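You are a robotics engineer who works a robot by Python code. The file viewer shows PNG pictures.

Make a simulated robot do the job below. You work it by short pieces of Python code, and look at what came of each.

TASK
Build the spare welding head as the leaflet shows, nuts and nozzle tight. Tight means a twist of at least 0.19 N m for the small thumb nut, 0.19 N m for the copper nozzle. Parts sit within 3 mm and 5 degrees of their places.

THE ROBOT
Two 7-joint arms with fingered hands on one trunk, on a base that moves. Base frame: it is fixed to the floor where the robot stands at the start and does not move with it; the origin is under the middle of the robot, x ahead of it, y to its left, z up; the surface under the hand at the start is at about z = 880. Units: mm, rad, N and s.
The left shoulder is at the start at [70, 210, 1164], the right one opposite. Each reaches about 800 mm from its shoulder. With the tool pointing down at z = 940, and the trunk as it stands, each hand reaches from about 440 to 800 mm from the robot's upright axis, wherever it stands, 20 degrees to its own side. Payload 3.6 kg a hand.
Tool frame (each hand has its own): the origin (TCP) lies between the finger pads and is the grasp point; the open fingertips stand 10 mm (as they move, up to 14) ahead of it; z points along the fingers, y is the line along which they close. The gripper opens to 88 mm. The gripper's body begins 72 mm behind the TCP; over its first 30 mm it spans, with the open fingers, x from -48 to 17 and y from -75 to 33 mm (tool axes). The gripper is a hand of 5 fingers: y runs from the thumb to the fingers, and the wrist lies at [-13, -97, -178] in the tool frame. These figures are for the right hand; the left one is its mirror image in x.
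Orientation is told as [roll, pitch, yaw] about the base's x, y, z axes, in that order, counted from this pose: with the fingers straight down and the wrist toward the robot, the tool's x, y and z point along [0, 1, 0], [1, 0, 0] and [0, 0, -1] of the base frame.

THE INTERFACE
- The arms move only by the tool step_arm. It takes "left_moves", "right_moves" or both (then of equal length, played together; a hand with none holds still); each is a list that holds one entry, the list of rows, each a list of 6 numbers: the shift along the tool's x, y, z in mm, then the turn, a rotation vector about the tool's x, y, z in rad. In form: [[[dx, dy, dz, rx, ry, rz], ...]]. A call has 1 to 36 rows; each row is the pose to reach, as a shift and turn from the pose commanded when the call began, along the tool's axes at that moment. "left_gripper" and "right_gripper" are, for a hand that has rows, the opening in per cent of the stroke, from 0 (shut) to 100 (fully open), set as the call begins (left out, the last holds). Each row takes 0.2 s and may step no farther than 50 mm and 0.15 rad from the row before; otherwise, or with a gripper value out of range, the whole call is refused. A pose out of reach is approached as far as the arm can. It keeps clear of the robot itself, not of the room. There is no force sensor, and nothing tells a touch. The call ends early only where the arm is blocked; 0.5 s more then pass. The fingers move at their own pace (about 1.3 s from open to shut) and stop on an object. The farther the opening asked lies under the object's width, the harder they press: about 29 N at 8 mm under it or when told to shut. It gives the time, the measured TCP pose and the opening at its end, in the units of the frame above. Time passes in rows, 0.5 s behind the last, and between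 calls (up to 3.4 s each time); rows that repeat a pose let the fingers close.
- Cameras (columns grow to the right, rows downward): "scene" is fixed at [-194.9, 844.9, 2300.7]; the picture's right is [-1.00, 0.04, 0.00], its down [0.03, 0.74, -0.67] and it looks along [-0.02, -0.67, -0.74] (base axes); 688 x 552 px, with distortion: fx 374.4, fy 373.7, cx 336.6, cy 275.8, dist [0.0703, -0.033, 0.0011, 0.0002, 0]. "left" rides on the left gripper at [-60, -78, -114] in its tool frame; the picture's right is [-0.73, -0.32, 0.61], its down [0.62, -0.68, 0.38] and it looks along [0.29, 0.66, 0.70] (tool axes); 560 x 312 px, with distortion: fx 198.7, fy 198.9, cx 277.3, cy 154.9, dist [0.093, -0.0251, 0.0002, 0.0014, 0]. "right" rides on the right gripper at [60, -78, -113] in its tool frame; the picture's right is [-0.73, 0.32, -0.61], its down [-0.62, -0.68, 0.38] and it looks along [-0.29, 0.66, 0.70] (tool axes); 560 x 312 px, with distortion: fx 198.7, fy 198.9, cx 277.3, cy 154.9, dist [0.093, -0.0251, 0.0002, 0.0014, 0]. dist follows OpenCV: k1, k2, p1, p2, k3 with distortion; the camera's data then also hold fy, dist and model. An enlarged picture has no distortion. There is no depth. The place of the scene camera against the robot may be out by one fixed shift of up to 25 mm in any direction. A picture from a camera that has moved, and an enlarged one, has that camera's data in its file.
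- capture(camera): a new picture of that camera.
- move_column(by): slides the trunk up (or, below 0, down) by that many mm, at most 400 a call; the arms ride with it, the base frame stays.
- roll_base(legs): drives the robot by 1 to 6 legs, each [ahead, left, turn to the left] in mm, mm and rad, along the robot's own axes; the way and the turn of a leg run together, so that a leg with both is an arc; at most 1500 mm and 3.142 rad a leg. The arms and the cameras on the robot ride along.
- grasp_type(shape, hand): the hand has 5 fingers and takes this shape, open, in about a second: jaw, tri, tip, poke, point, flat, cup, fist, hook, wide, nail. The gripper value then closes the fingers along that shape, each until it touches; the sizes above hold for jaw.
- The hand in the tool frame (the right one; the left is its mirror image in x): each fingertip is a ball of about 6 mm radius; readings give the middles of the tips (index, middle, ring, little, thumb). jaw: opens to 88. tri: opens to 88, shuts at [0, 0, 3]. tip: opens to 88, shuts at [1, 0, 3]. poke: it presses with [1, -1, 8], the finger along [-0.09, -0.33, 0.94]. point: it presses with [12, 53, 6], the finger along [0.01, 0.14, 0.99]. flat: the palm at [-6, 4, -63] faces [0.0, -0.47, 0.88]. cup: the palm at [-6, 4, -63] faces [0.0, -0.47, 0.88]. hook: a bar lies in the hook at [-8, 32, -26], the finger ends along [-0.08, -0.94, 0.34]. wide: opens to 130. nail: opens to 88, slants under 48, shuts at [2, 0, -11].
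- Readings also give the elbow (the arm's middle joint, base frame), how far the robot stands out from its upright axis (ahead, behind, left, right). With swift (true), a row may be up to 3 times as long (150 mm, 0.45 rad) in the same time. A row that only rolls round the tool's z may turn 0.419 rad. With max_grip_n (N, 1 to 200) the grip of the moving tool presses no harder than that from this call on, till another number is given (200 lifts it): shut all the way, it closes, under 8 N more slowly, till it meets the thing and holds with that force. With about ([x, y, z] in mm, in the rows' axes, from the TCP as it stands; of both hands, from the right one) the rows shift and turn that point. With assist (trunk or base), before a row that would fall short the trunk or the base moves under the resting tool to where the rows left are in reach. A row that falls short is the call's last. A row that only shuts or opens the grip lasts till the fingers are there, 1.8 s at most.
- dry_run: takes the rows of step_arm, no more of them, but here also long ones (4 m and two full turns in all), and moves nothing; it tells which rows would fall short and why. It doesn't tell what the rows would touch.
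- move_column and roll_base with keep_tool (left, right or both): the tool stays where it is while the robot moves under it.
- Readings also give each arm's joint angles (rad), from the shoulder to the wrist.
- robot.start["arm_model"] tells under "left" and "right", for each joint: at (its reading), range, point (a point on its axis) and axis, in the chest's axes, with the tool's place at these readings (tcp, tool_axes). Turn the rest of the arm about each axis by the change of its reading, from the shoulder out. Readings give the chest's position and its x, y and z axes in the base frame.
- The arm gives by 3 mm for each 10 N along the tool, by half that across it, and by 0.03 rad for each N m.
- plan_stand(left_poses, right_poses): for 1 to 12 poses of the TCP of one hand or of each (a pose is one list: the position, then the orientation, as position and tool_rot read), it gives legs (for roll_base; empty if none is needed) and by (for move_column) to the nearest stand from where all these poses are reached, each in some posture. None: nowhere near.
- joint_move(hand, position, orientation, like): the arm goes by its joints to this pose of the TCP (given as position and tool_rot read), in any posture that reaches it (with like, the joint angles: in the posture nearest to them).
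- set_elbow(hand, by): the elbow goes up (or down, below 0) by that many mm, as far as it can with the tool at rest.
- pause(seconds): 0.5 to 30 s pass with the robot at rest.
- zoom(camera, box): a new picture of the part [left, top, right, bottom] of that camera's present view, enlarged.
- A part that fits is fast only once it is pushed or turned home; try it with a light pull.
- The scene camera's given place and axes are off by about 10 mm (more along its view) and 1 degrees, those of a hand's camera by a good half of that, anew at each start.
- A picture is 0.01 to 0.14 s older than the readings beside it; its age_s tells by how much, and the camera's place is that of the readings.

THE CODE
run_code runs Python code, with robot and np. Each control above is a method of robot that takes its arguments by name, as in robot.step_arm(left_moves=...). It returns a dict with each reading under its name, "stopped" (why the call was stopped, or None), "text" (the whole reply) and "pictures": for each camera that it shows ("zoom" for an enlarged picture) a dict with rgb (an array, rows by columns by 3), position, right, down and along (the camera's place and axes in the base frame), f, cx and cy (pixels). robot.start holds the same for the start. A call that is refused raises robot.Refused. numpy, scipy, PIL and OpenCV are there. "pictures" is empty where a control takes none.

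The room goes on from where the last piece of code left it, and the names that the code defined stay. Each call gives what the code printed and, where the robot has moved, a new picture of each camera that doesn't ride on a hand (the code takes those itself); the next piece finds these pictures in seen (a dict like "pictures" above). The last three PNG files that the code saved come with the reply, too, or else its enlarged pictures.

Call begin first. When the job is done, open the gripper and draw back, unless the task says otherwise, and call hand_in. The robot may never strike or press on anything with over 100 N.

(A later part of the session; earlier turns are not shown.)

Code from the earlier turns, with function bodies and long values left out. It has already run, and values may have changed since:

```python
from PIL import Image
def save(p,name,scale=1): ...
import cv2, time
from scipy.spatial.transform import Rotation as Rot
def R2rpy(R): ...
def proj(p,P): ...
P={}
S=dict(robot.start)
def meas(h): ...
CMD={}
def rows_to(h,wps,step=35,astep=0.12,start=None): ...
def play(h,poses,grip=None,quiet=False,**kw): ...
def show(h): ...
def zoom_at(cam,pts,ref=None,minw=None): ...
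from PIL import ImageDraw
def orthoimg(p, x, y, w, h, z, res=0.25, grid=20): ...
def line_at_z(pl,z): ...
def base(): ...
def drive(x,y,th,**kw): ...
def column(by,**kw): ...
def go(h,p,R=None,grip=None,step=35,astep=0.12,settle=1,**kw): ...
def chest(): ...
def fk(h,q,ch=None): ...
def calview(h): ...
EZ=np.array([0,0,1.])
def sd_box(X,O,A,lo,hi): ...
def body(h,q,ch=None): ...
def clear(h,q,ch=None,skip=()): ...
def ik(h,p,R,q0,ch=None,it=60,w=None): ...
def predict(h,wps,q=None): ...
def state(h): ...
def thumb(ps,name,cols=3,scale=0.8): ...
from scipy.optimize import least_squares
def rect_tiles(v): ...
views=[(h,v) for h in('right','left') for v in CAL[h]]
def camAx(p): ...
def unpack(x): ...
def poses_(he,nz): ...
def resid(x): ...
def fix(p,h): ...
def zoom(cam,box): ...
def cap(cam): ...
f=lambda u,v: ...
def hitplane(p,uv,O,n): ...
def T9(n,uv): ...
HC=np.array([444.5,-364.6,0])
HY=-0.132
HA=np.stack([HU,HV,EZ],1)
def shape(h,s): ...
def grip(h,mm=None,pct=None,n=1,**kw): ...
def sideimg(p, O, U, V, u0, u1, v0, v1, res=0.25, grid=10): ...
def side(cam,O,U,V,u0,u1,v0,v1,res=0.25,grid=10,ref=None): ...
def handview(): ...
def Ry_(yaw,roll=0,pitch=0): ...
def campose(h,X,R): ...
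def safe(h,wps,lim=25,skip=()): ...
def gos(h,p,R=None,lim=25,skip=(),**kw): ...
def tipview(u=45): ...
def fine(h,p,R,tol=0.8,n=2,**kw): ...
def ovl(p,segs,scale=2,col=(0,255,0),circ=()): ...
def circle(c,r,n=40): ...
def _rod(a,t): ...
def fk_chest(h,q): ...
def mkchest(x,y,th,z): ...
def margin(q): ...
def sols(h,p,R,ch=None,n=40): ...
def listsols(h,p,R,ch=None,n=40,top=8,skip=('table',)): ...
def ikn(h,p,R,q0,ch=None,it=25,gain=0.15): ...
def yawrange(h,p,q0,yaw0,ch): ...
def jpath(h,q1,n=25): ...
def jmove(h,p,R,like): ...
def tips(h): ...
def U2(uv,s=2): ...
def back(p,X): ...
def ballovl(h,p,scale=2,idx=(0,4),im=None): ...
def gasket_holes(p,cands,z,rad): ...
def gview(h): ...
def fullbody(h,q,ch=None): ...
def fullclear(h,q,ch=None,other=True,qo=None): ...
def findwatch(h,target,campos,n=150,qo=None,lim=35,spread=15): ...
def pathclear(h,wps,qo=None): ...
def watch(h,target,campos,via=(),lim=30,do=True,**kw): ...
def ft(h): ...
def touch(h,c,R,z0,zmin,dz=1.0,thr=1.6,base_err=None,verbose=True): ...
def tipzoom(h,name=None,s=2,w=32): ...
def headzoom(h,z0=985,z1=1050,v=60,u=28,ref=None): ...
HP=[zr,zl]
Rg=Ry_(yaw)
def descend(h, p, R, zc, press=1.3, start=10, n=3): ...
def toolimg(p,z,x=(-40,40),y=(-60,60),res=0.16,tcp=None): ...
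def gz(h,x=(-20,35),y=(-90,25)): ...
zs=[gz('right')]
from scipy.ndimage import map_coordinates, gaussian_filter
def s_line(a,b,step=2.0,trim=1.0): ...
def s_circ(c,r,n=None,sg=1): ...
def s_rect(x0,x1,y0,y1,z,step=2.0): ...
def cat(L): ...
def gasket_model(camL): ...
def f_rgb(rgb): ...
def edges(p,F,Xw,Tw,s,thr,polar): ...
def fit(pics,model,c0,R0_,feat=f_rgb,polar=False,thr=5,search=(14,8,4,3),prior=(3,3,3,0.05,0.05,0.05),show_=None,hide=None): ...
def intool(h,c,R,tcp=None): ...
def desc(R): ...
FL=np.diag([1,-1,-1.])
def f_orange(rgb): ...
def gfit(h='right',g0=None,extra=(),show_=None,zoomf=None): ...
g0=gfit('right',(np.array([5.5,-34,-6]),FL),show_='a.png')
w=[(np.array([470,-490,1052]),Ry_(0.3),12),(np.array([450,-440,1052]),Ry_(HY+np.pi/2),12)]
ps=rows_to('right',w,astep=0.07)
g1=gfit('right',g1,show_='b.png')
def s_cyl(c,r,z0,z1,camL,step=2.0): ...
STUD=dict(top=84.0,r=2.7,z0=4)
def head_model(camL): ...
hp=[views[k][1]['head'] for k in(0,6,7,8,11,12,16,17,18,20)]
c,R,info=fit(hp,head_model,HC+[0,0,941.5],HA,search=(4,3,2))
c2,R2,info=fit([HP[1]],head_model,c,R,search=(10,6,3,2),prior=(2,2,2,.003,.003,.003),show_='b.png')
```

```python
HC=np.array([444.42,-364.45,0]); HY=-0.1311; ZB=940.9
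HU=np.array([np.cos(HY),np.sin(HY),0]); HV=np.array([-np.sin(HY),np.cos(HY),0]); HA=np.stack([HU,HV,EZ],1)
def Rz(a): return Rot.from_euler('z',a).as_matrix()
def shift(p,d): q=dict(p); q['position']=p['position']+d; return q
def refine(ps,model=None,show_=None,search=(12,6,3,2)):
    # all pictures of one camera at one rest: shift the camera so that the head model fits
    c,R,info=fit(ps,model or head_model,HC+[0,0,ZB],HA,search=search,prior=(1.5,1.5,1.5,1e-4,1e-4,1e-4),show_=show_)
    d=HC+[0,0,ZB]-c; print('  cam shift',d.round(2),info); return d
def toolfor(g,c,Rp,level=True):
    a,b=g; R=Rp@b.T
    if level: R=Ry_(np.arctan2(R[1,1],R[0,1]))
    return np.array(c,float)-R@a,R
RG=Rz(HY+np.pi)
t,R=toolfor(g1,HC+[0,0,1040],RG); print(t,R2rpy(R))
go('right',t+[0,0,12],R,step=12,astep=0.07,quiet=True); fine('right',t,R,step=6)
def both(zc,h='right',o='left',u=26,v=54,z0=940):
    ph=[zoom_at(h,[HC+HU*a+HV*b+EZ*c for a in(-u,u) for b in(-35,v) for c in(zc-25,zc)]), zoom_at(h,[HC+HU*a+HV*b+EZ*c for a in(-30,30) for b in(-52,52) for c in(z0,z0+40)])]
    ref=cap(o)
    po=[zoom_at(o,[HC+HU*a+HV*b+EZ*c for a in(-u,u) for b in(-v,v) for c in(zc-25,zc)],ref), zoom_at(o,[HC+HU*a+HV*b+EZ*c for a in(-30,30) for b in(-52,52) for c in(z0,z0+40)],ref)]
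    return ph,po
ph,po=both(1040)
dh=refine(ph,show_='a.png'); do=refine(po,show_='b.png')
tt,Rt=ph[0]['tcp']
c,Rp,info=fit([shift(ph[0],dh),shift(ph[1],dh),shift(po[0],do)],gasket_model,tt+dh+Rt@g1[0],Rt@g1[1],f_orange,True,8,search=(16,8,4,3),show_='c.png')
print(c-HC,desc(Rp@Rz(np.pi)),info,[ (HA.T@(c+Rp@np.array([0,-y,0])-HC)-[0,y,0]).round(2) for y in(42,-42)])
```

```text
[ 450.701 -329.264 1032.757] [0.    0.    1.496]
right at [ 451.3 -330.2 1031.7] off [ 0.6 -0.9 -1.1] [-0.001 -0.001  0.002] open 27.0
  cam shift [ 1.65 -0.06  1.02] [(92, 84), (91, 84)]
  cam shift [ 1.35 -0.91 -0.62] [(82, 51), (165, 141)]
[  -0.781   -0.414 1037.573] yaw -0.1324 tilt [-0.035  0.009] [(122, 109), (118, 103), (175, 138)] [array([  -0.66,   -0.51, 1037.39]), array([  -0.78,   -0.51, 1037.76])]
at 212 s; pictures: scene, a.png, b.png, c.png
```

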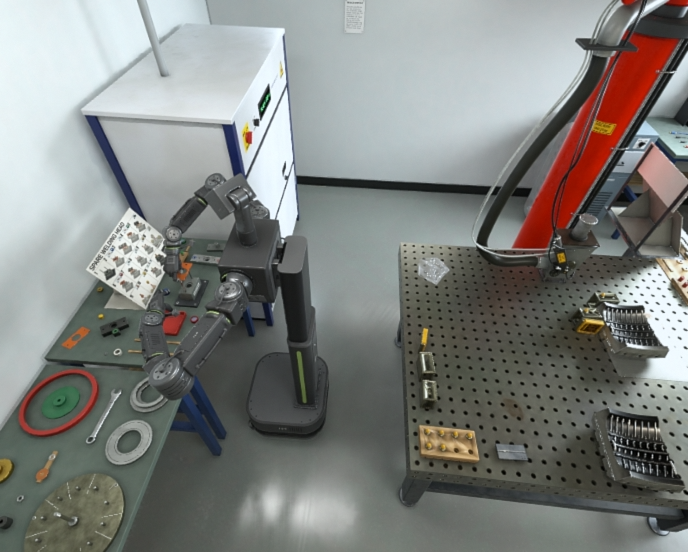

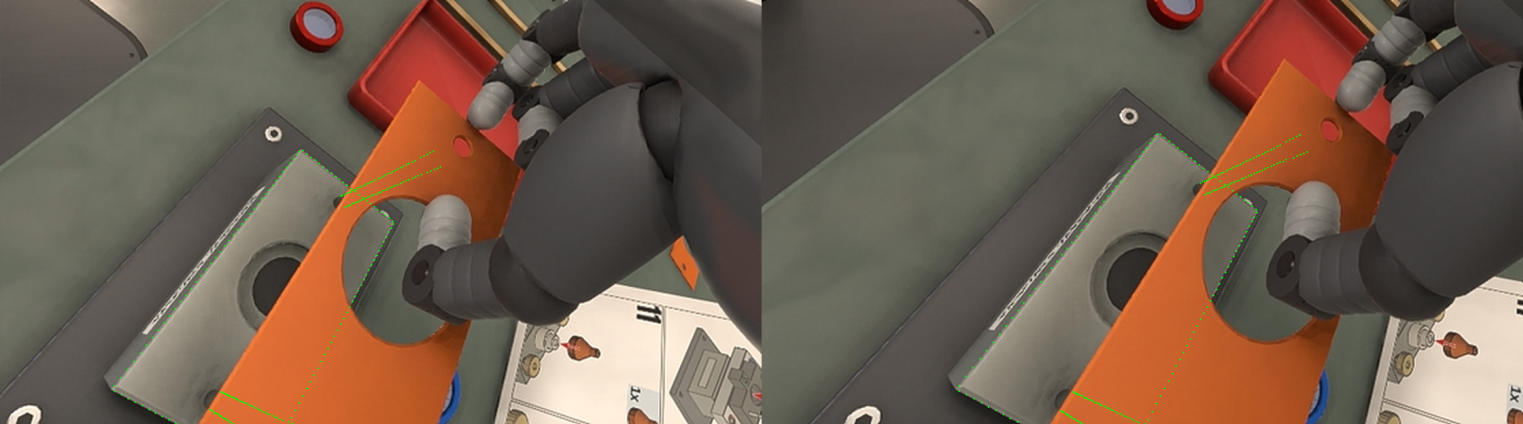

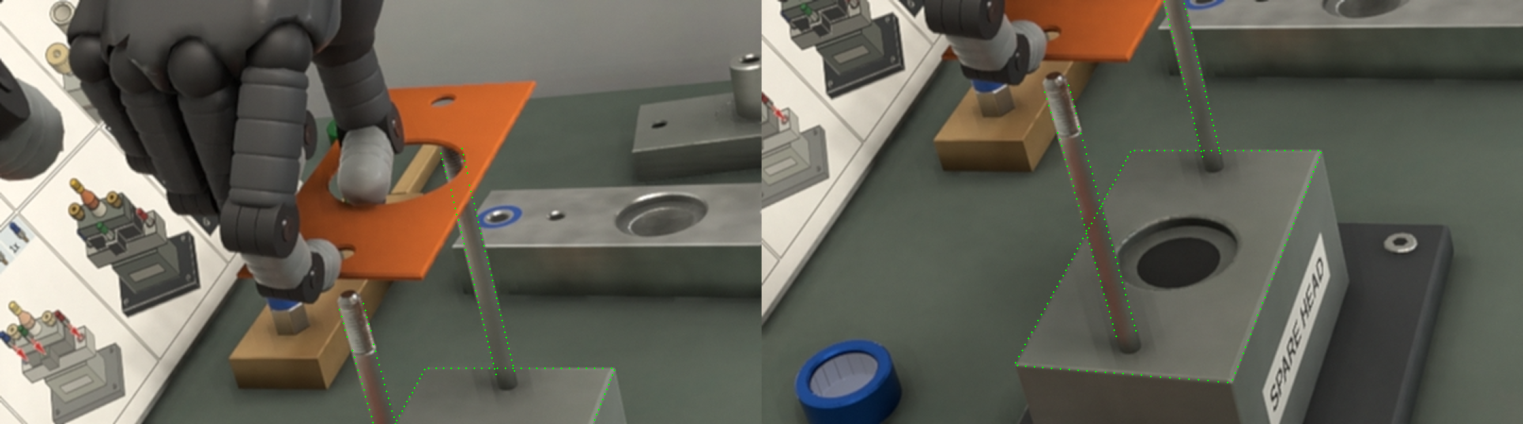

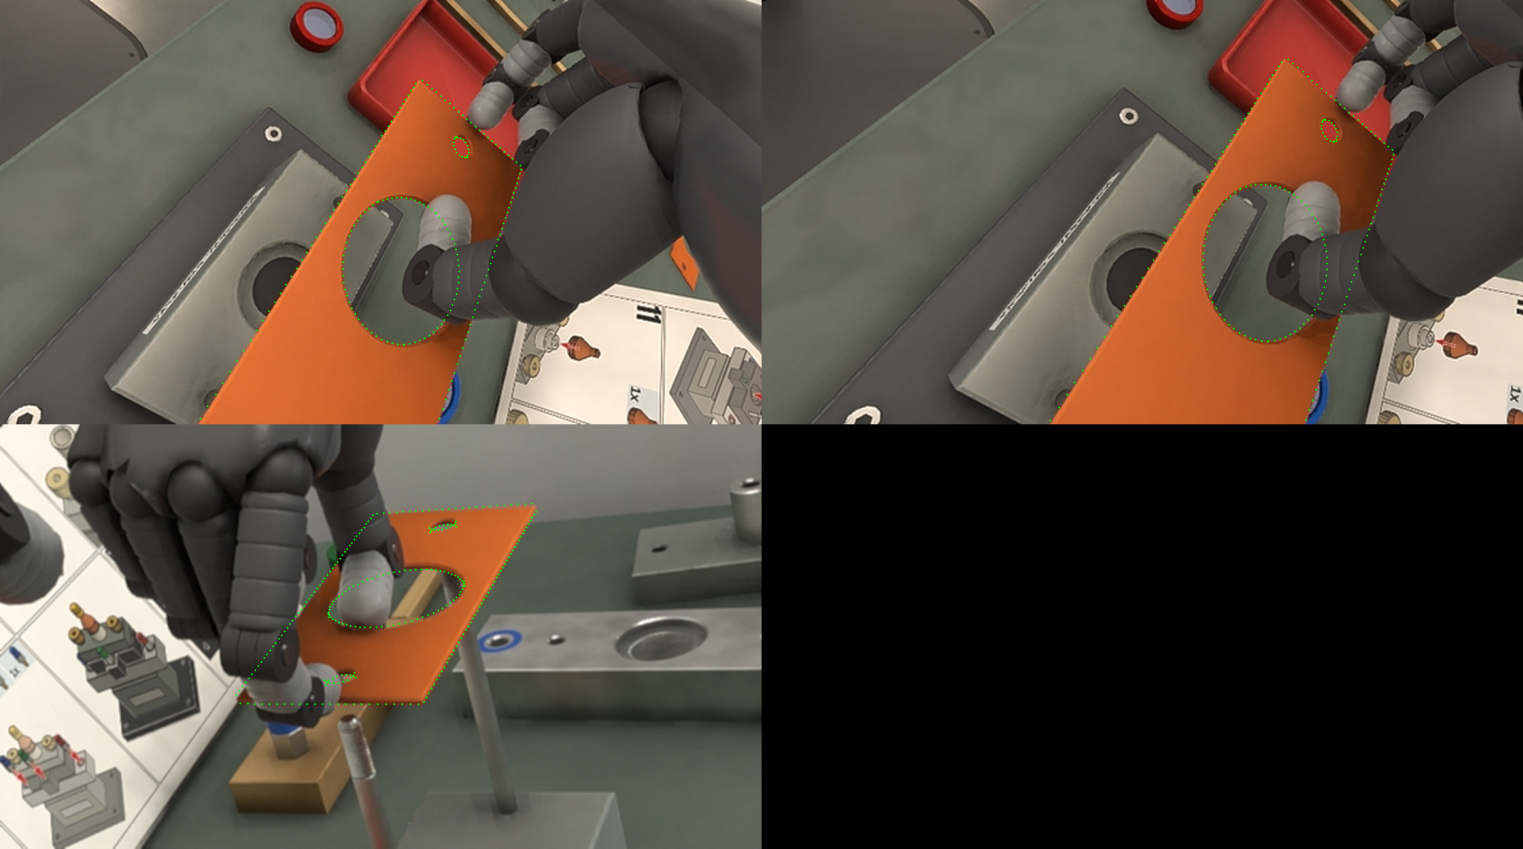

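```python
def nudge(h,d,dyaw=0,about=None,step=4,settle=2,quiet=True,**kw):
    p,R=CMD[h]; p=p.copy(); Q=Rz(dyaw)
    if about is not None: p=about+Q@(p-about)
    return go(h,p+np.array(d,float),Q@R,step=step,settle=settle,quiet=quiet,**kw)
def galign(g,zc,h='right',o='left',flip=np.pi,show_='a.png',model=None,**kw):
    ph,po=both(zc,h,o,**kw); dh=refine(ph,model); do=refine(po,model); tt,Rt=ph[0]['tcp']
    c,Rp,info=fit([shift(ph[0],dh),shift(po[0],do)],gasket_model,tt+dh+Rt@g[0],Rt@g[1],f_orange,True,8,search=(16,8,4,3),show_=show_)
    Rq=Rp@Rz(flip); dy=HY-np.arctan2(Rq[1,0],Rq[0,0])
    print('centre',(c-HC).round(2),desc(Rq),'dyaw %.4f'%dy,info,'holes',[(HA.T@(c+Rq@np.array([0,y,0])-HC)-[0,y,0]).round(2) for y in(42,-42)])
    return c,dy,intool(h,c-dh,Rp,(tt,Rt))
nudge('right',[0.78,0.41,-6.5])
c,dy,g1=galign(g1,1033)
```

```text
cam shift [-0.66 -0.51  0.27] [(89, 82), (88, 82)]
  cam shift [ 1.4  -1.03 -0.81] [(82, 58), (160, 141)]
centre [   0.61    0.88 1031.31] yaw -0.1318 tilt [-0.032  0.008] dyaw 0.0007 [(120, 106), (168, 127)] holes [array([   0.52,    0.96, 1031.16]), array([   0.45,    0.96, 1031.47])]
at 213 s; pictures: scene, a.png
```

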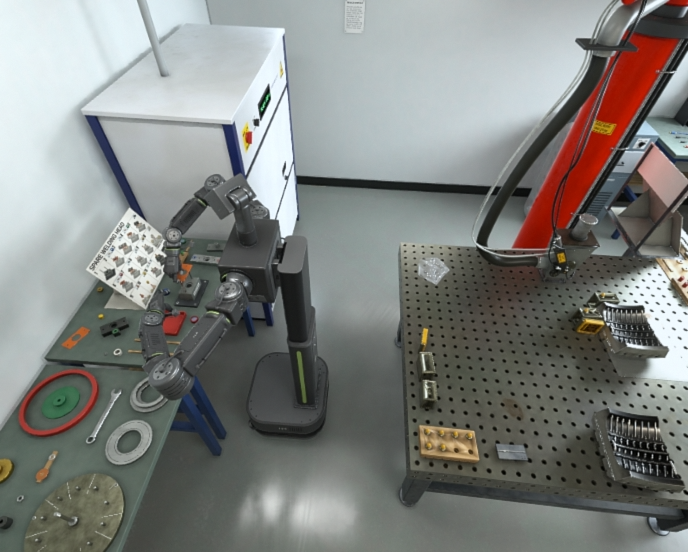

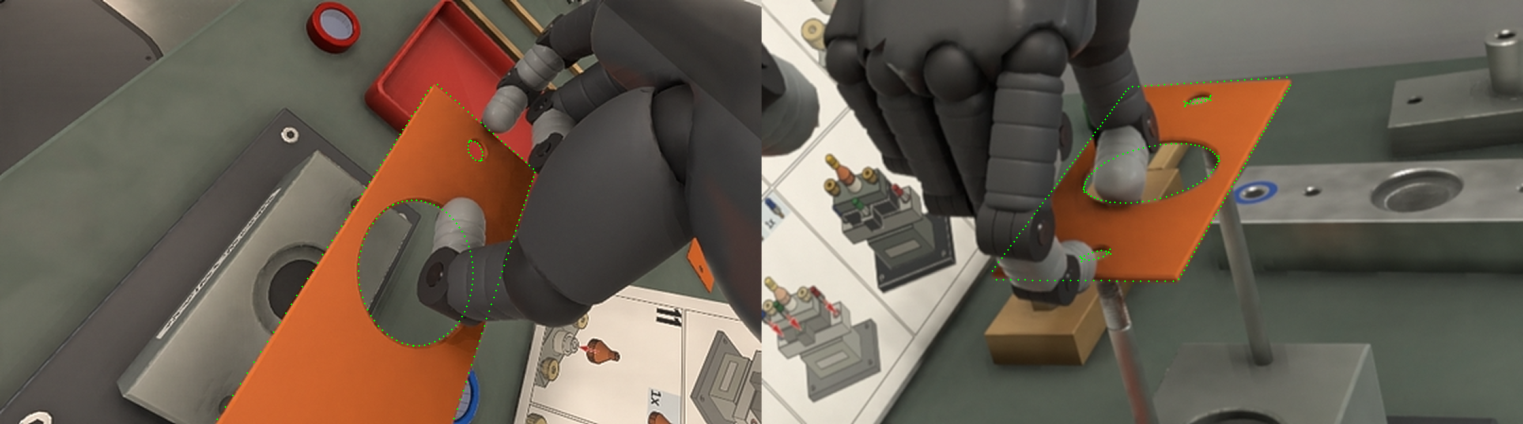

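```python
nudge('right',[-0.45,-0.7,-3.0],step=2)
c,dy,g1=galign(g1,1030,show_=None)
e=(c-HC)[:2]
nudge('right',[-0.6*e[0],-0.6*e[1],0]) if np.linalg.norm(e)>0.6 else None
nudge('right',[0,0,-7],step=1.2)
c,dy,g1=galign(g1,1025); print(S['right_opening'])
```

```text
cam shift [ 0.21  0.89 -0.33] [(86, 81), (86, 82)]
  cam shift [ 1.41 -0.77 -0.6 ] [(80, 54), (155, 135)]
centre [  -0.63   -0.46 1028.23] yaw -0.1306 tilt [-0.03   0.009] dyaw -0.0005 [(139, 114), (161, 136)] holes [array([  -0.58,   -0.54, 1028.03]), array([  -0.55,   -0.54, 1028.43])]
  cam shift [-0.07  0.76 -0.12] [(89, 89), (88, 88)]
  cam shift [ 1.35 -0.89 -0.74] [(88, 63), (148, 130)]
centre [   0.02    0.16 1021.28] yaw -0.1333 tilt [-0.032  0.001] dyaw 0.0022 [(138, 122), (151, 115)] holes [array([   0.08,    0.16, 1021.43]), array([  -0.1 ,    0.16, 1021.14])]
27.1
at 216 s; pictures: scene, a.png
```

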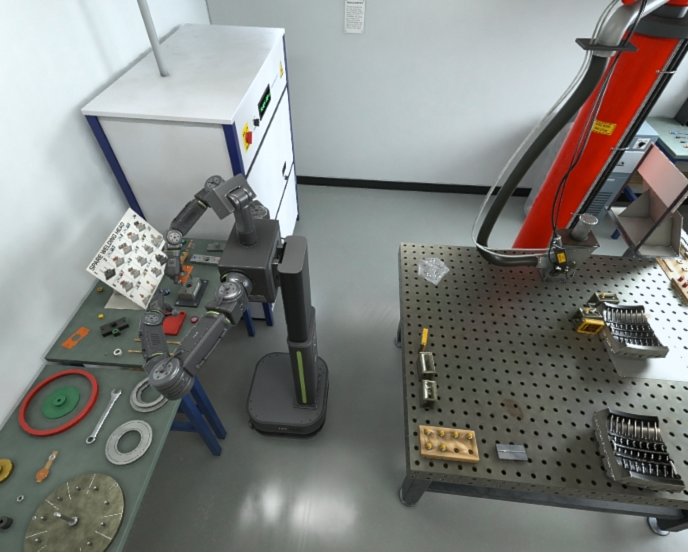

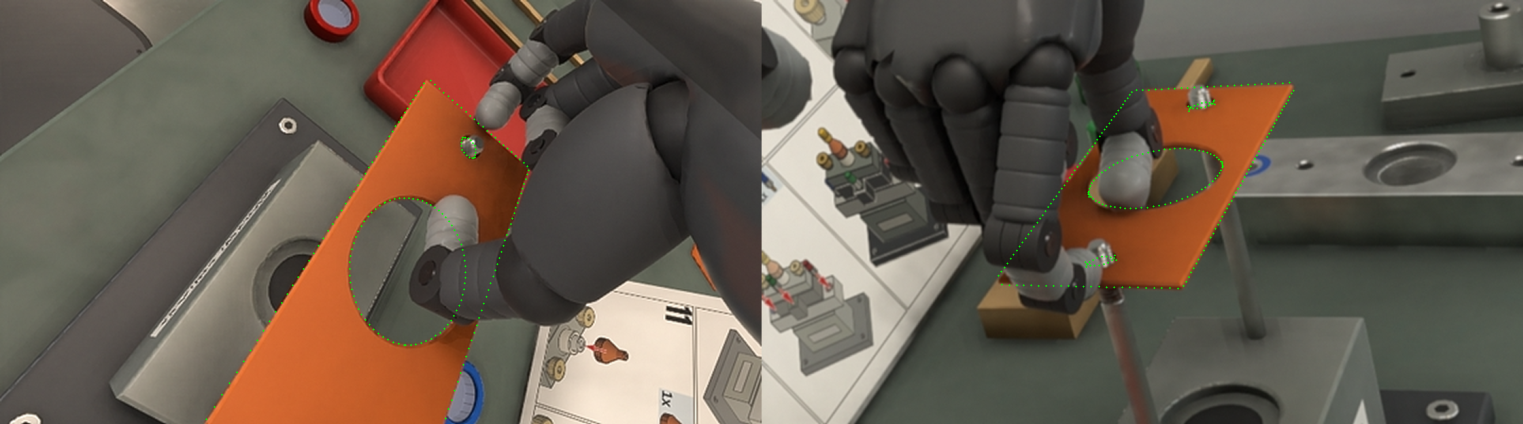

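```python
zs=[]
for d in (12,12,12,8):
    nudge('right',[0,0,-d],step=2.5); show('right')
    zs.append(zoom_at('right',[HC+42*HV+[a,0,z_] for a in(-15,15) for z_ in(970,1035)]))
    if abs(meas('right')[0][2]-CMD['right'][0][2])>3.5 or S['right_opening']<24: break
thumb(zs,'a.png',2,1.3)
```

```text
right t 217.5 pos [ 451.5 -328.  1002.8] rpy [-0.001  0.001  1.498] open 27.2 err [ 0.1  1.3 -1.5] [-0.001 -0.001  0.002]
right t 219.3 pos [ 450.1 -329.2  990.1] rpy [-0.001  0.001  1.498] open 26.8 err [-1.3  0.1 -2.2] [-0.001 -0.001  0.002]
right t 220.7 pos [ 451.1 -328.9  978.8] rpy [-0.001  0.001  1.498] open 26.8 err [-0.3  0.4 -1.5] [-0.001 -0.001  0.002]
right t 222.0 pos [ 451.  -328.7  971.8] rpy [-0.001  0.001  1.498] open 26.8 err [-0.4  0.6 -0.5] [-0.001 -0.001  0.002]
at 222 s; pictures: scene, a.png
```

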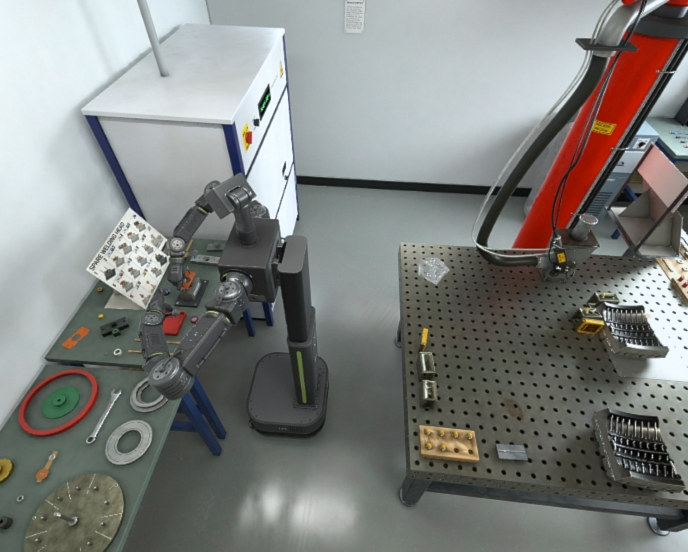

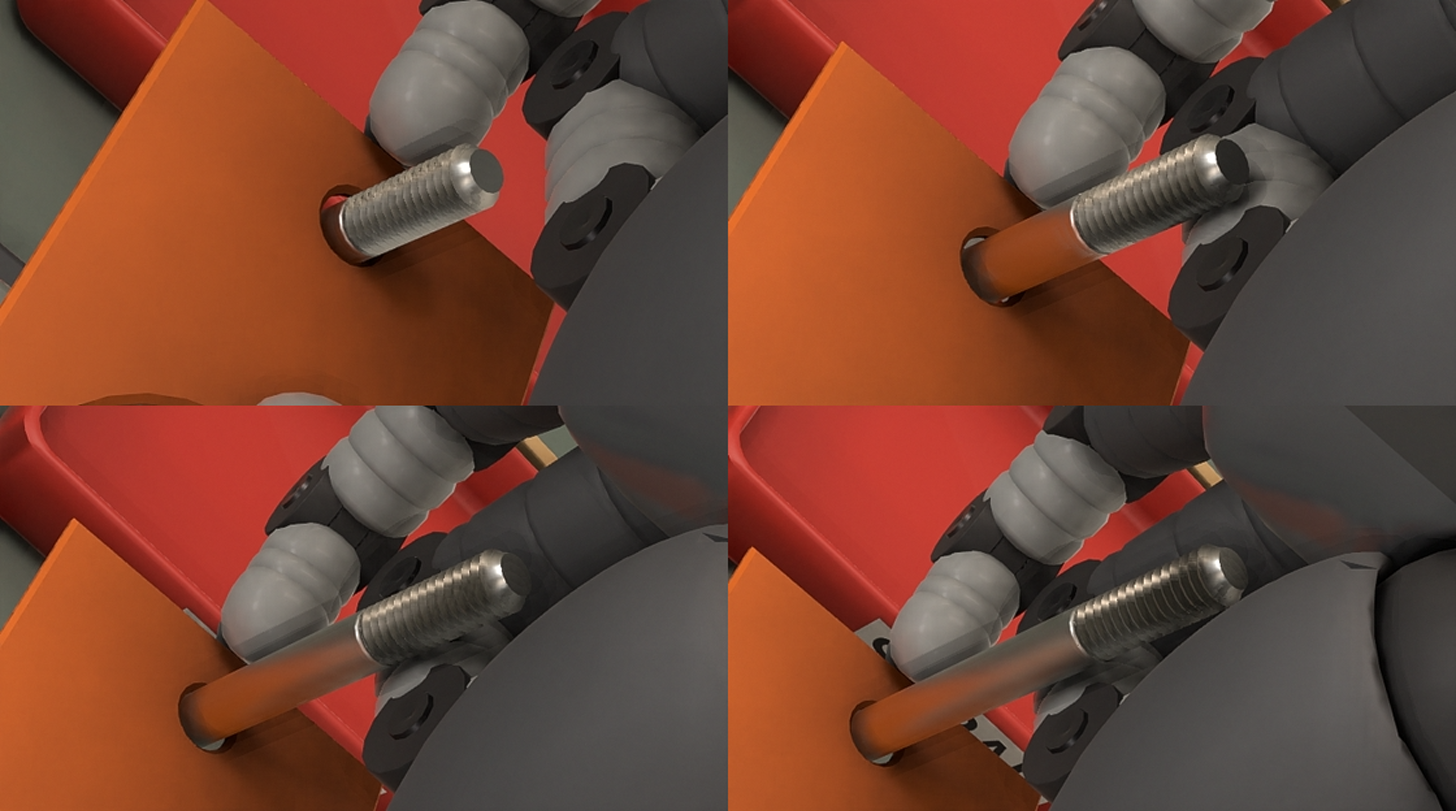

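```python
nudge('right',[0,0,-3],step=2)
grip('right',36,n=4)
nudge('right',[2,0,85],step=15); show('right')
save(headzoom('left',935,990),'a.png',2); save(headzoom('right',935,960),'b.png',2)
```

```text
right opening 36.2 [[0.9, 24.7, -10.2], [-6.6, -3.0, -40.1], [1.6, -24.6, -11.3]]
right t 226.6 pos [ 453.8 -328.5 1053.8] rpy [-0.001  0.001  1.498] open 36.2 err [ 0.4  0.8 -0.5] [-0.001 -0.001  0.002]
at 227 s; pictures: scene, a.png, b.png
```

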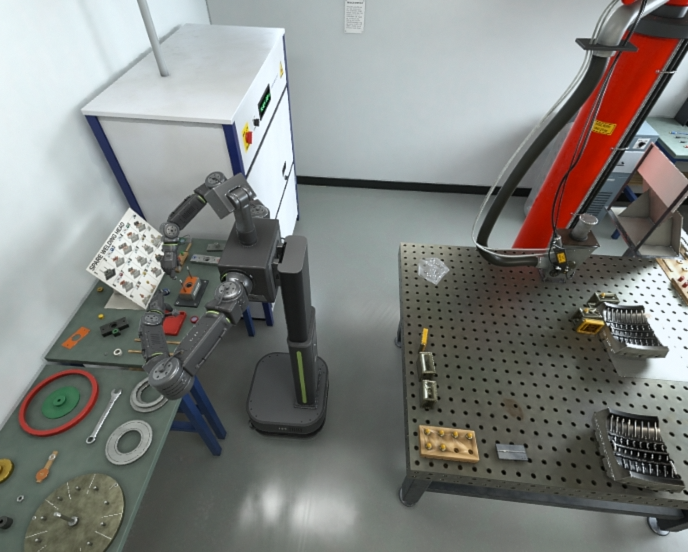

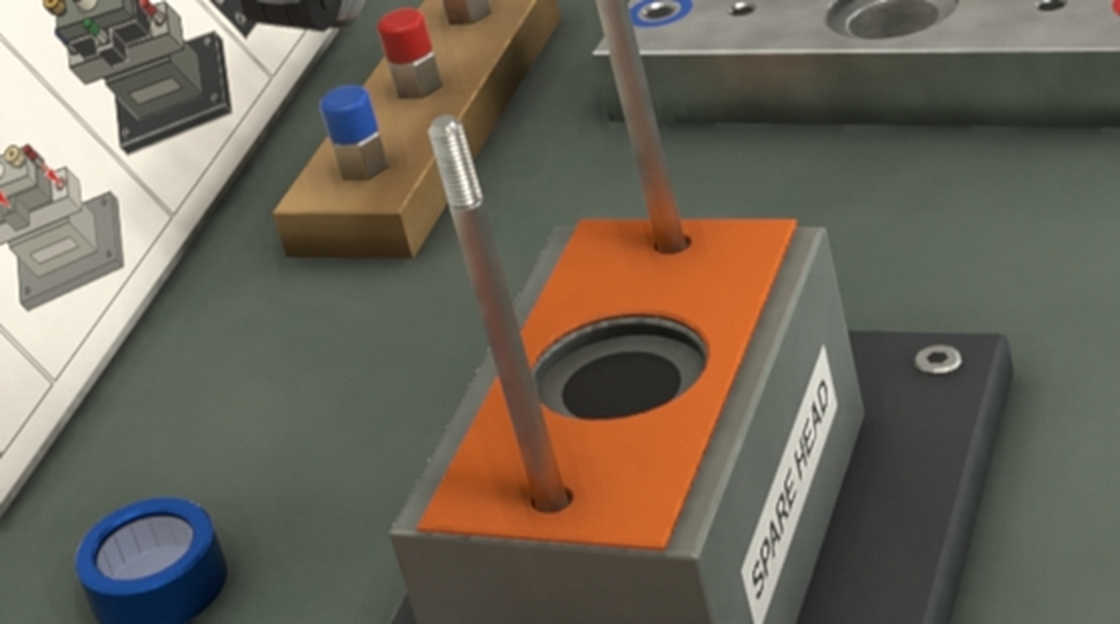

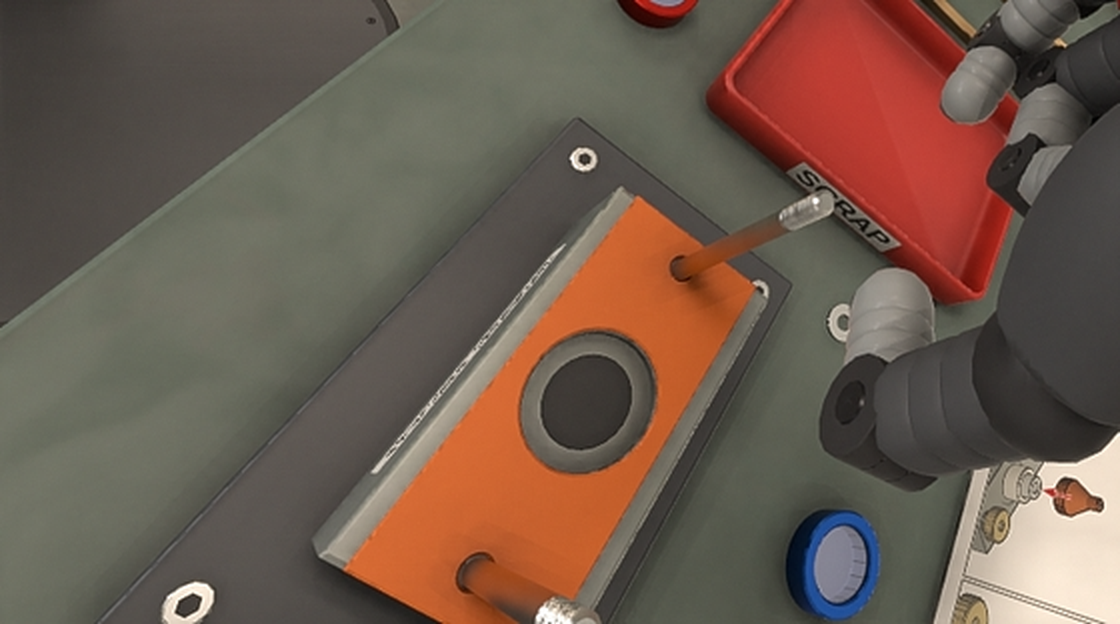

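```python
def objzoom(h,c,r,z0,z1,ref=None): return zoom_at(h,[[c[0]+a,c[1]+b,z] for a in(-r,r) for b in(-r,r) for z in(z0,z1)],ref)
def s_halfcirc(c,r,camL,front=True,k=0.1):
    X,T=s_circ(c,r); d=(camL-np.array(c))[:2]; d/=np.linalg.norm(d); m=((X-np.array(c))[:,:2]@d/r>k) if front else ((X-np.array(c))[:,:2]@d/r<-k)
    return X[m],T[m]
def cylmodel(r,h,ri=None,ch=0.0):
    def m(camL):
        L=[s_halfcirc([0,0,h-ch],r,camL,False),s_halfcirc([0,0,0],r,camL,True)]
        if np.linalg.norm(camL[:2])>r*1.5: L.append(s_cyl((0,0),r,0,h-ch,camL,1.5))
        if ri: L.append(s_circ([0,0,h],ri))
        return cat(L)
    return m
zl=objzoom('left',(568,-370),20,880,897); zr=objzoom('right',(568,-370),20,880,897)
thumb([zl,zr],'a.png',2,1.3)
ims=[orthoimg(p,568,-370,60,60,z_,0.16,10) for p in(zl,zr,P['g1c']) for z_ in(880,894)]
Image.fromarray(np.vstack([np.hstack(ims[0::2]),np.hstack(ims[1::2])])).save('b.png')
```

```text
at 227 s; pictures: a.png, b.png
```

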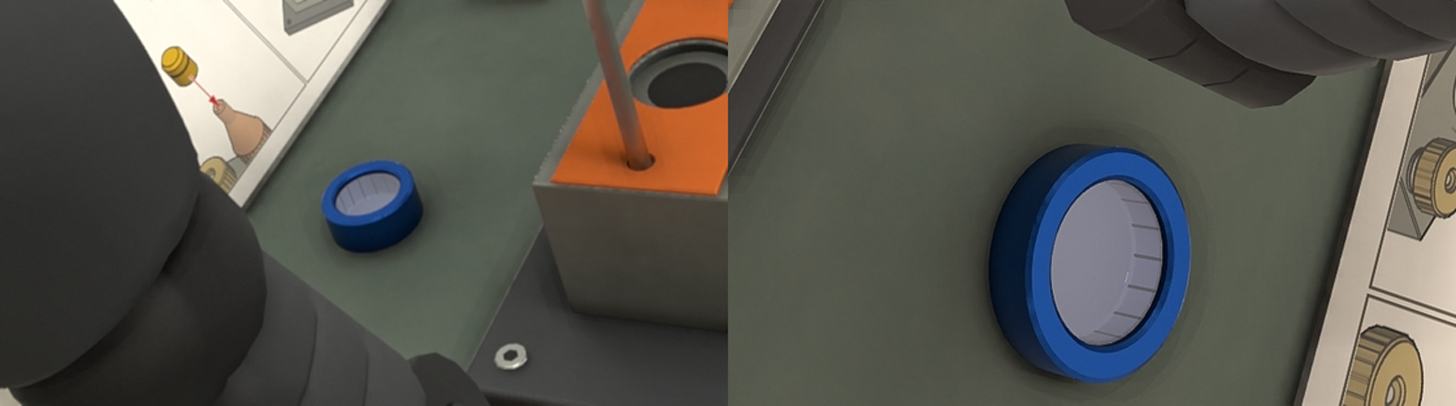

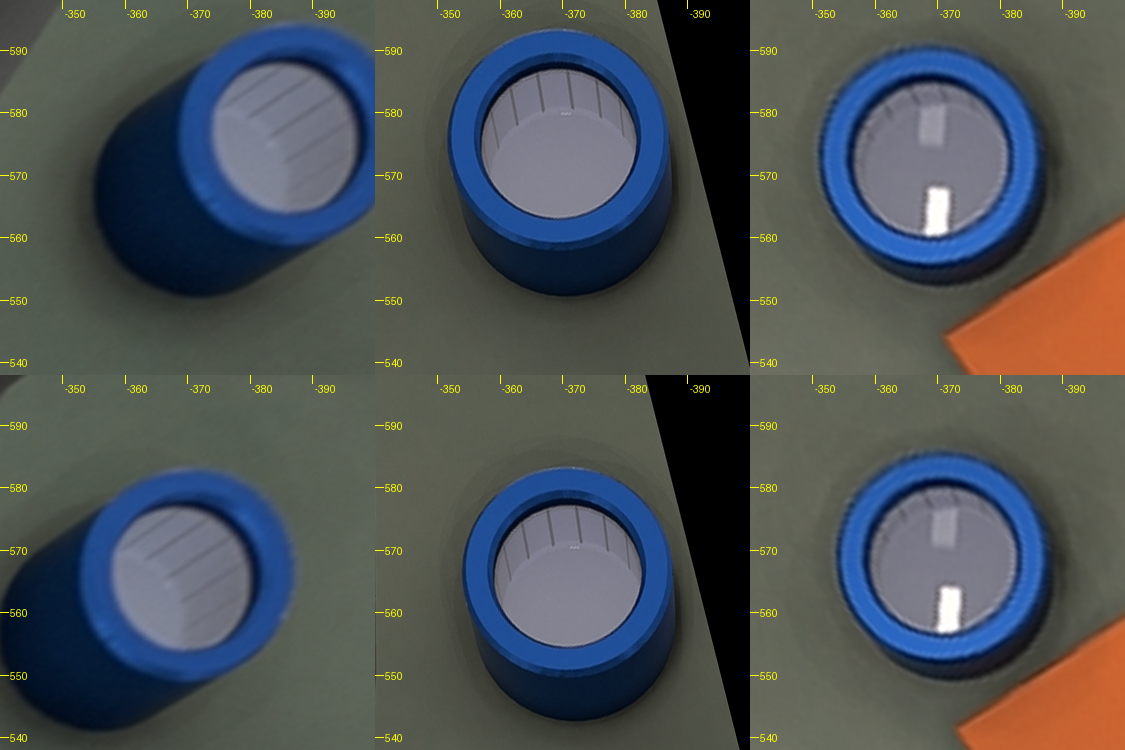

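```python
pl_=np.array([567.3,-370.7,893.0])
q=np.array(S['right_joint angles'])
for y_ in(-1.3,-1.0,-0.7,-0.3,0.3,0.7,1.0,1.3):
    q_,ep,er=ikn('right',pl_,Ry_(y_),[1.5,0.6,-2.2,1.5,0.9+y_*0.4,-0.8,1.2-y_]); c_=clear('right',q_)
    print(y_,round(ep,1),round(margin(q_),2),{k:v for k,v in c_.items() if v[0]<60})
shape('right','tri'); grip('right',48,n=2)
```

```text
-1.3 0.0 0.14 {'table': (21, 'fing'), 'leaf': (38, 'fing'), 'head': (37, 'palm'), 'studL': (40, 'palm')}
-1.0 0.1 0.19 {'table': (21, 'fing'), 'leaf': (31, 'fing'), 'head': (34, 'palm'), 'studL': (18, 'palm')}
-0.7 0.0 0.26 {'table': (21, 'fing'), 'leaf': (24, 'fing'), 'head': (32, 'palm'), 'studL': (4, 'palm'), 'studR': (46, 'fore')}
-0.3 0.0 0.46 {'table': (21, 'fing'), 'leaf': (17, 'fing'), 'head': (33, 'palm'), 'studL': (7, 'palm'), 'studR': (21, 'palm')}
0.3 0.0 0.55 {'table': (21, 'fing'), 'leaf': (12, 'fing'), 'head': (40, 'palm'), 'studL': (-5, 'cam'), 'studR': (10, 'fore')}
0.7 0.0 0.52 {'table': (21, 'fing'), 'leaf': (13, 'fing'), 'head': (44, 'cam'), 'tray': (52, 'fing'), 'studL': (26, 'cam'), 'studR': (10, 'cam')}
1.0 0.0 0.76 {'table': (21, 'fing'), 'leaf': (17, 'fing'), 'head': (44, 'cam'), 'tray': (45, 'fing'), 'studL': (57, 'cam'), 'studR': (4, 'cam')}
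1.3 0.0 0.62 {'table': (21, 'fing'), 'leaf': (22, 'fing'), 'head': (48, 'cam'), 'tray': (40, 'fing'), 'studR': (25, 'cam')}
right tri None 79.0 [[5.9, 48.3, 3.2], [-7.5, 46.3, 2.9], [-21.5, -5.8, -45.5], [-30.5, -7.4, -51.1], [0.8, -49.1, 2.1]]
right opening 48.4 [[7.2, 30.5, 3.0], [-8.0, 30.5, 3.2], [-0.3, -29.9, 2.8]]
at 229 s; pictures: scene
```

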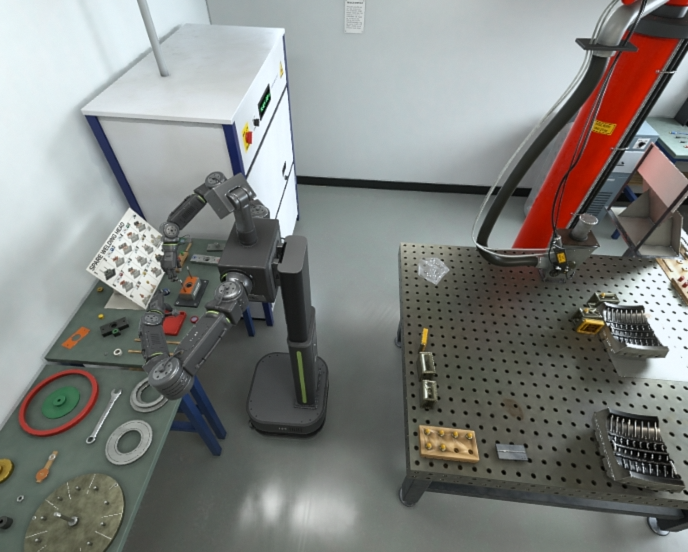

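```python
Rl=Ry_(1.4); pl_=np.array([567.3,-370.7,892.6])-0.6*Rl[:,1]
w=[([480,-345,1075],Rl),(pl_+[0,0,150],Rl),(pl_+[0,0,30],Rl)]
assert safe('right',w,15,skip=('table',))
play('right',rows_to('right',w)); fine('right',pl_+[0,0,18],Rl); state('right')
fine('right',pl_,Rl,step=8,n=1)
z1=tipzoom('right')
grip('right',pct=0,n=5,max_grip_n=8); print(S['right_fingertips'])
nudge('right',[0,0,25],step=6); z2=tipzoom('right'); show('right')
m=meas('right')[0]; z3=objzoom('left',m,30,m[2]-18,m[2]+15)
thumb([z1,z2,z3],'a.png',2,1.3)
```

```text
right t 231.3 pos [ 567.1 -370.5  918.7] rpy [0.003 0.002 1.4  ] open 48.4 err [-0.1  0.8 -3.9] [-0.001  0.003 -0.   ]
right at [ 567.7 -373.   911.5] off [ 0.5 -1.7  0.9] [-0.002  0.001 -0.   ] open 48.4
right q [1.264, 0.527, -1.803, 1.026, 2.257, -0.853, -1.401] elbow [311.0, -548.7, 1223.0] {'table': (40, 'fing'), 'cab': (184, 'upper'), 'wall': (335, 'fore'), 'leaf': (35, 'fing'), 'head': (69, 'cam'), 'tray': (48, 'fing'), 'parts': (121, 'cam'), 'studL': (96, 'cam'), 'studR': (33, 'cam')}
right at [ 566.5 -370.2  892.2] off [-0.7  1.1 -0.4] [-0.002  0.001 -0.   ] open 48.4
right opening 27.8 [[6.9, 17.8, 3.2], [-6.9, 19.1, 3.6], [-0.2, -22.7, 3.6]]
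[[6.9, 17.8, 3.2], [-6.9, 19.1, 3.6], [-20.5, -5.0, -53.9], [-30.1, -6.5, -57.8], [-0.2, -22.7, 3.6]]
right t 238.7 pos [ 566.9 -370.8  916.3] rpy [0.001 0.004 1.4  ] open 27.5 err [-0.3  0.5 -1.3] [-0.004  0.002 -0.   ]
at 239 s; pictures: scene, a.png
```

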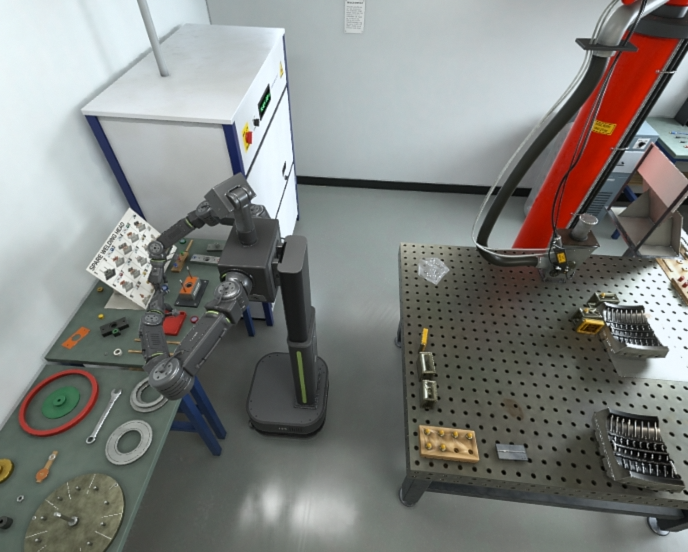

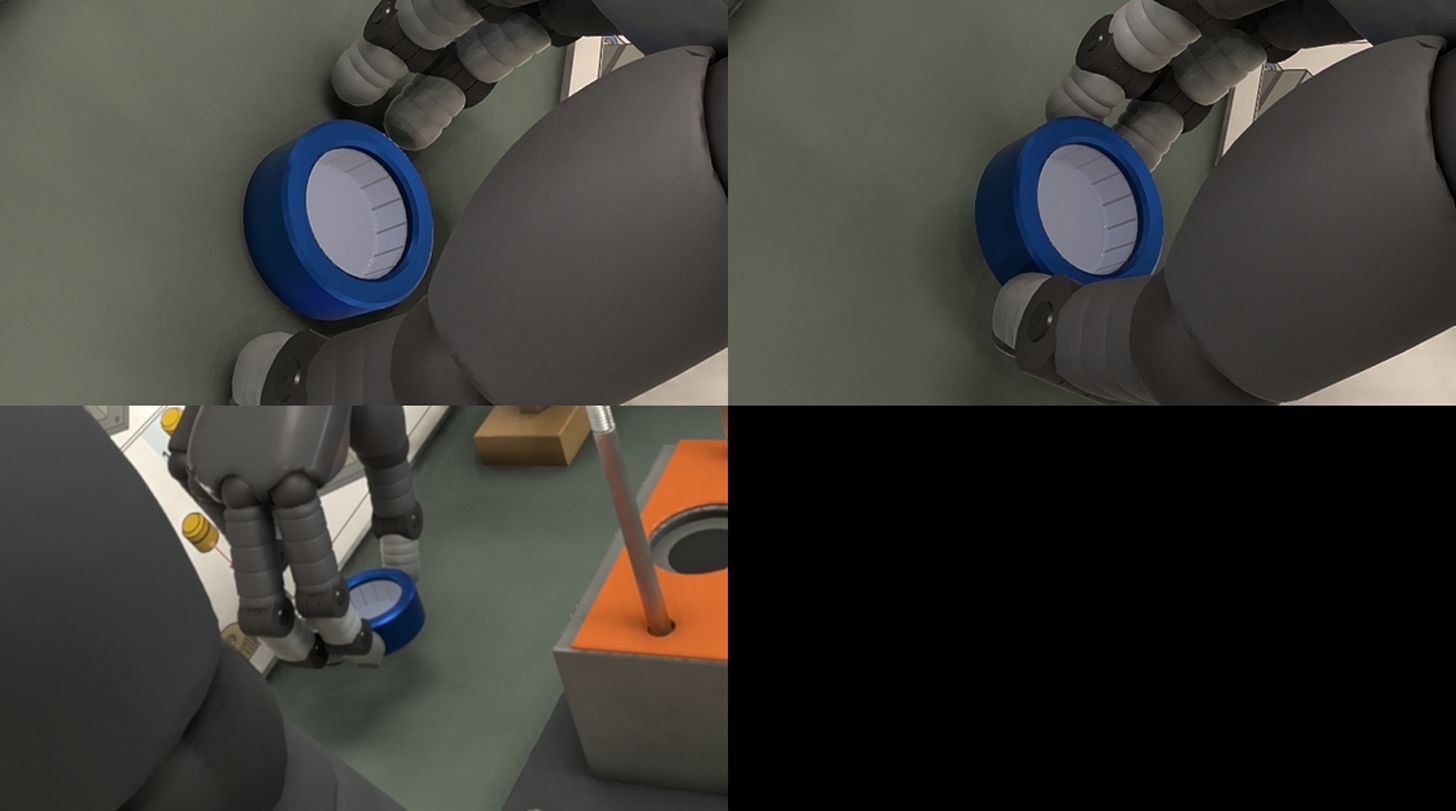

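```python
w=[(pl_+[-10,0,175],Rl,20),([450,-390,1080],Ry_(0.67),25)]
assert safe('right',w,15,skip=('table',))
ps=rows_to('right',w); play('right',ps+[ps[-1]]*2)
ims=[]
for phi in(-0.768,-0.55):
    if phi!=-0.768: go('right',[450,-390,1080],Ry_(phi+HY+np.pi/2),settle=2)
    p,R=meas('right'); d=R@np.array([np.cos(phi),np.sin(phi),0])
    im,pp=side('left',p,d,R[:,2],-70,70,-110,25,0.2); dr=ImageDraw.Draw(im)
    for u in(-45,-39,39,45): dr.line([((u+70)/0.2,(110-73)/0.2),((u+70)/0.2,130/0.2)],fill=(0,255,0))
    ims.append(np.array(im))
Image.fromarray(np.hstack(ims)).save('a.png')
```

```text
right t 243.2 pos [ 449.5 -390.7 1078. ] rpy [-0.002  0.003  0.674] open 27.4 err [-0.5 -0.7 -2. ] [-0.003  0.001  0.004]
right t 244.3 pos [ 448.9 -390.3 1078.6] rpy [ 0.007 -0.002  0.891] open 27.4 err [-1.1 -0.3 -1.4] [0.006 0.004 0.001]
at 244 s; pictures: scene, a.png
```

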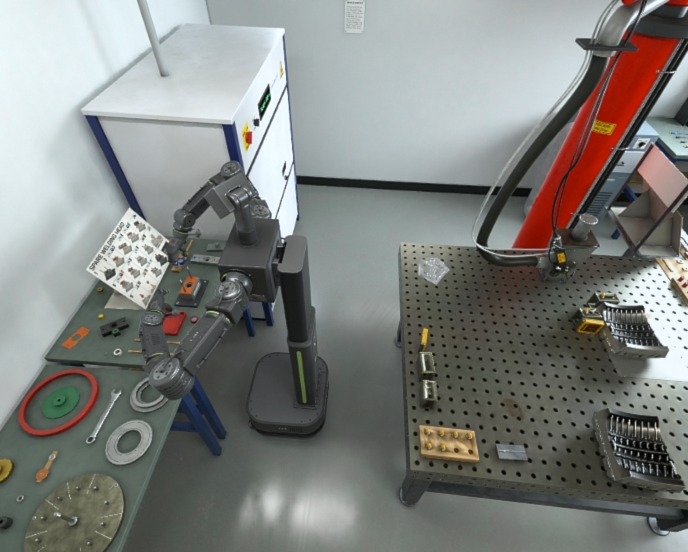

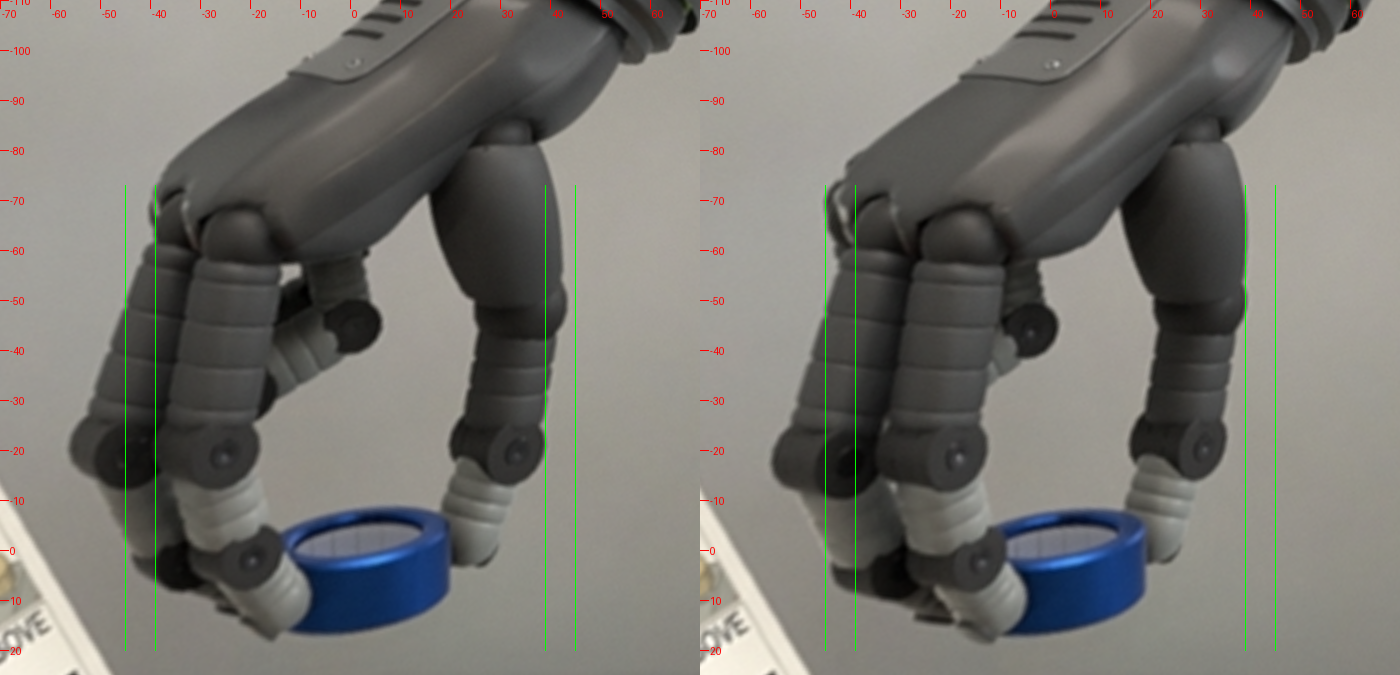

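```python
HULL=[]
def hullview():
    p,R=meas('right'); z=zoom_at('left',[p+[a,0,c] for a in(-70,70) for c in(-5,100)]); z['rt']=(p,R); HULL.append(z)
yaws=[1.3,1.7,2.1,0.9,0.5,0.1,-0.25,-0.6,-0.9,-1.2]
for y_ in yaws:
    t=np.array([430,-380,1090.])
    if not safe('right',[(t,Ry_(y_))],30): continue
    go('right',t,Ry_(y_),settle=1,quiet=True); hullview()
state('right')
def hullclear(pts):
    best=np.full(len(pts),-99.)
    for z in HULL:
        if 'dt' not in z:
            g=cv2.cvtColor(np.asarray(z['rgb']).astype(np.uint8),cv2.COLOR_RGB2GRAY); m=(g>np.percentile(g,85)*0.8).astype(np.uint8)
            z['dt']=cv2.distanceTransform(m,cv2.DIST_L2,5)-cv2.distanceTransform(1-m,cv2.DIST_L2,5)
        p,R=z['rt']; X=p+pts@R.T; uv=proj(z,X); d=map_coordinates(z['dt'],[uv[:,1],uv[:,0]],order=1,cval=-999)*((X-z['position'])@z['along'])/z['f']
        best=np.maximum(best,d)
    return best
gx,gy=np.meshgrid(np.arange(-65,65,1.),np.arange(-65,65,1.))
ims=[]
for zr_ in((-50,-20),(-65,-20),(-75,-20)):
    cl=np.min([hullclear(np.c_[gx.ravel(),gy.ravel(),np.full(gx.size,zz)]) for zz in np.arange(zr_[0],zr_[1],3)],0).reshape(gx.shape)
    im=np.zeros(gx.shape+(3,),np.uint8); im[cl>0]=(255,160,0); im[cl>3]=(255,255,0); im[cl>6]=(255,255,255)
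    im=cv2.resize(im[::-1],None,fx=3.6,fy=3.6,interpolation=cv2.INTER_NEAREST).copy(); cv2.circle(im,(234,234),int(42*3.6),(0,0,255),1); cv2.line(im,(0,234),(468,234),(0,200,0)); cv2.line(im,(234,0),(234,468),(0,200,0)); ims.append(im)
Image.fromarray(np.hstack(ims)).save('a.png')
thumb(HULL,'b.png',4,0.65)
```

```text
right q [2.169, 0.305, -2.419, 2.161, 1.47, -1.347, 2.758] elbow [313.5, -493.7, 1471.7] {'table': (219, 'fing'), 'cab': (241, 'upper'), 'wall': (485, 'cam'), 'leaf': (254, 'fing'), 'head': (157, 'fing'), 'tray': (234, 'fing'), 'parts': (210, 'fing'), 'studL': (102, 'fing'), 'studR': (73, 'fing')}
at 259 s; pictures: scene, a.png, b.png
```

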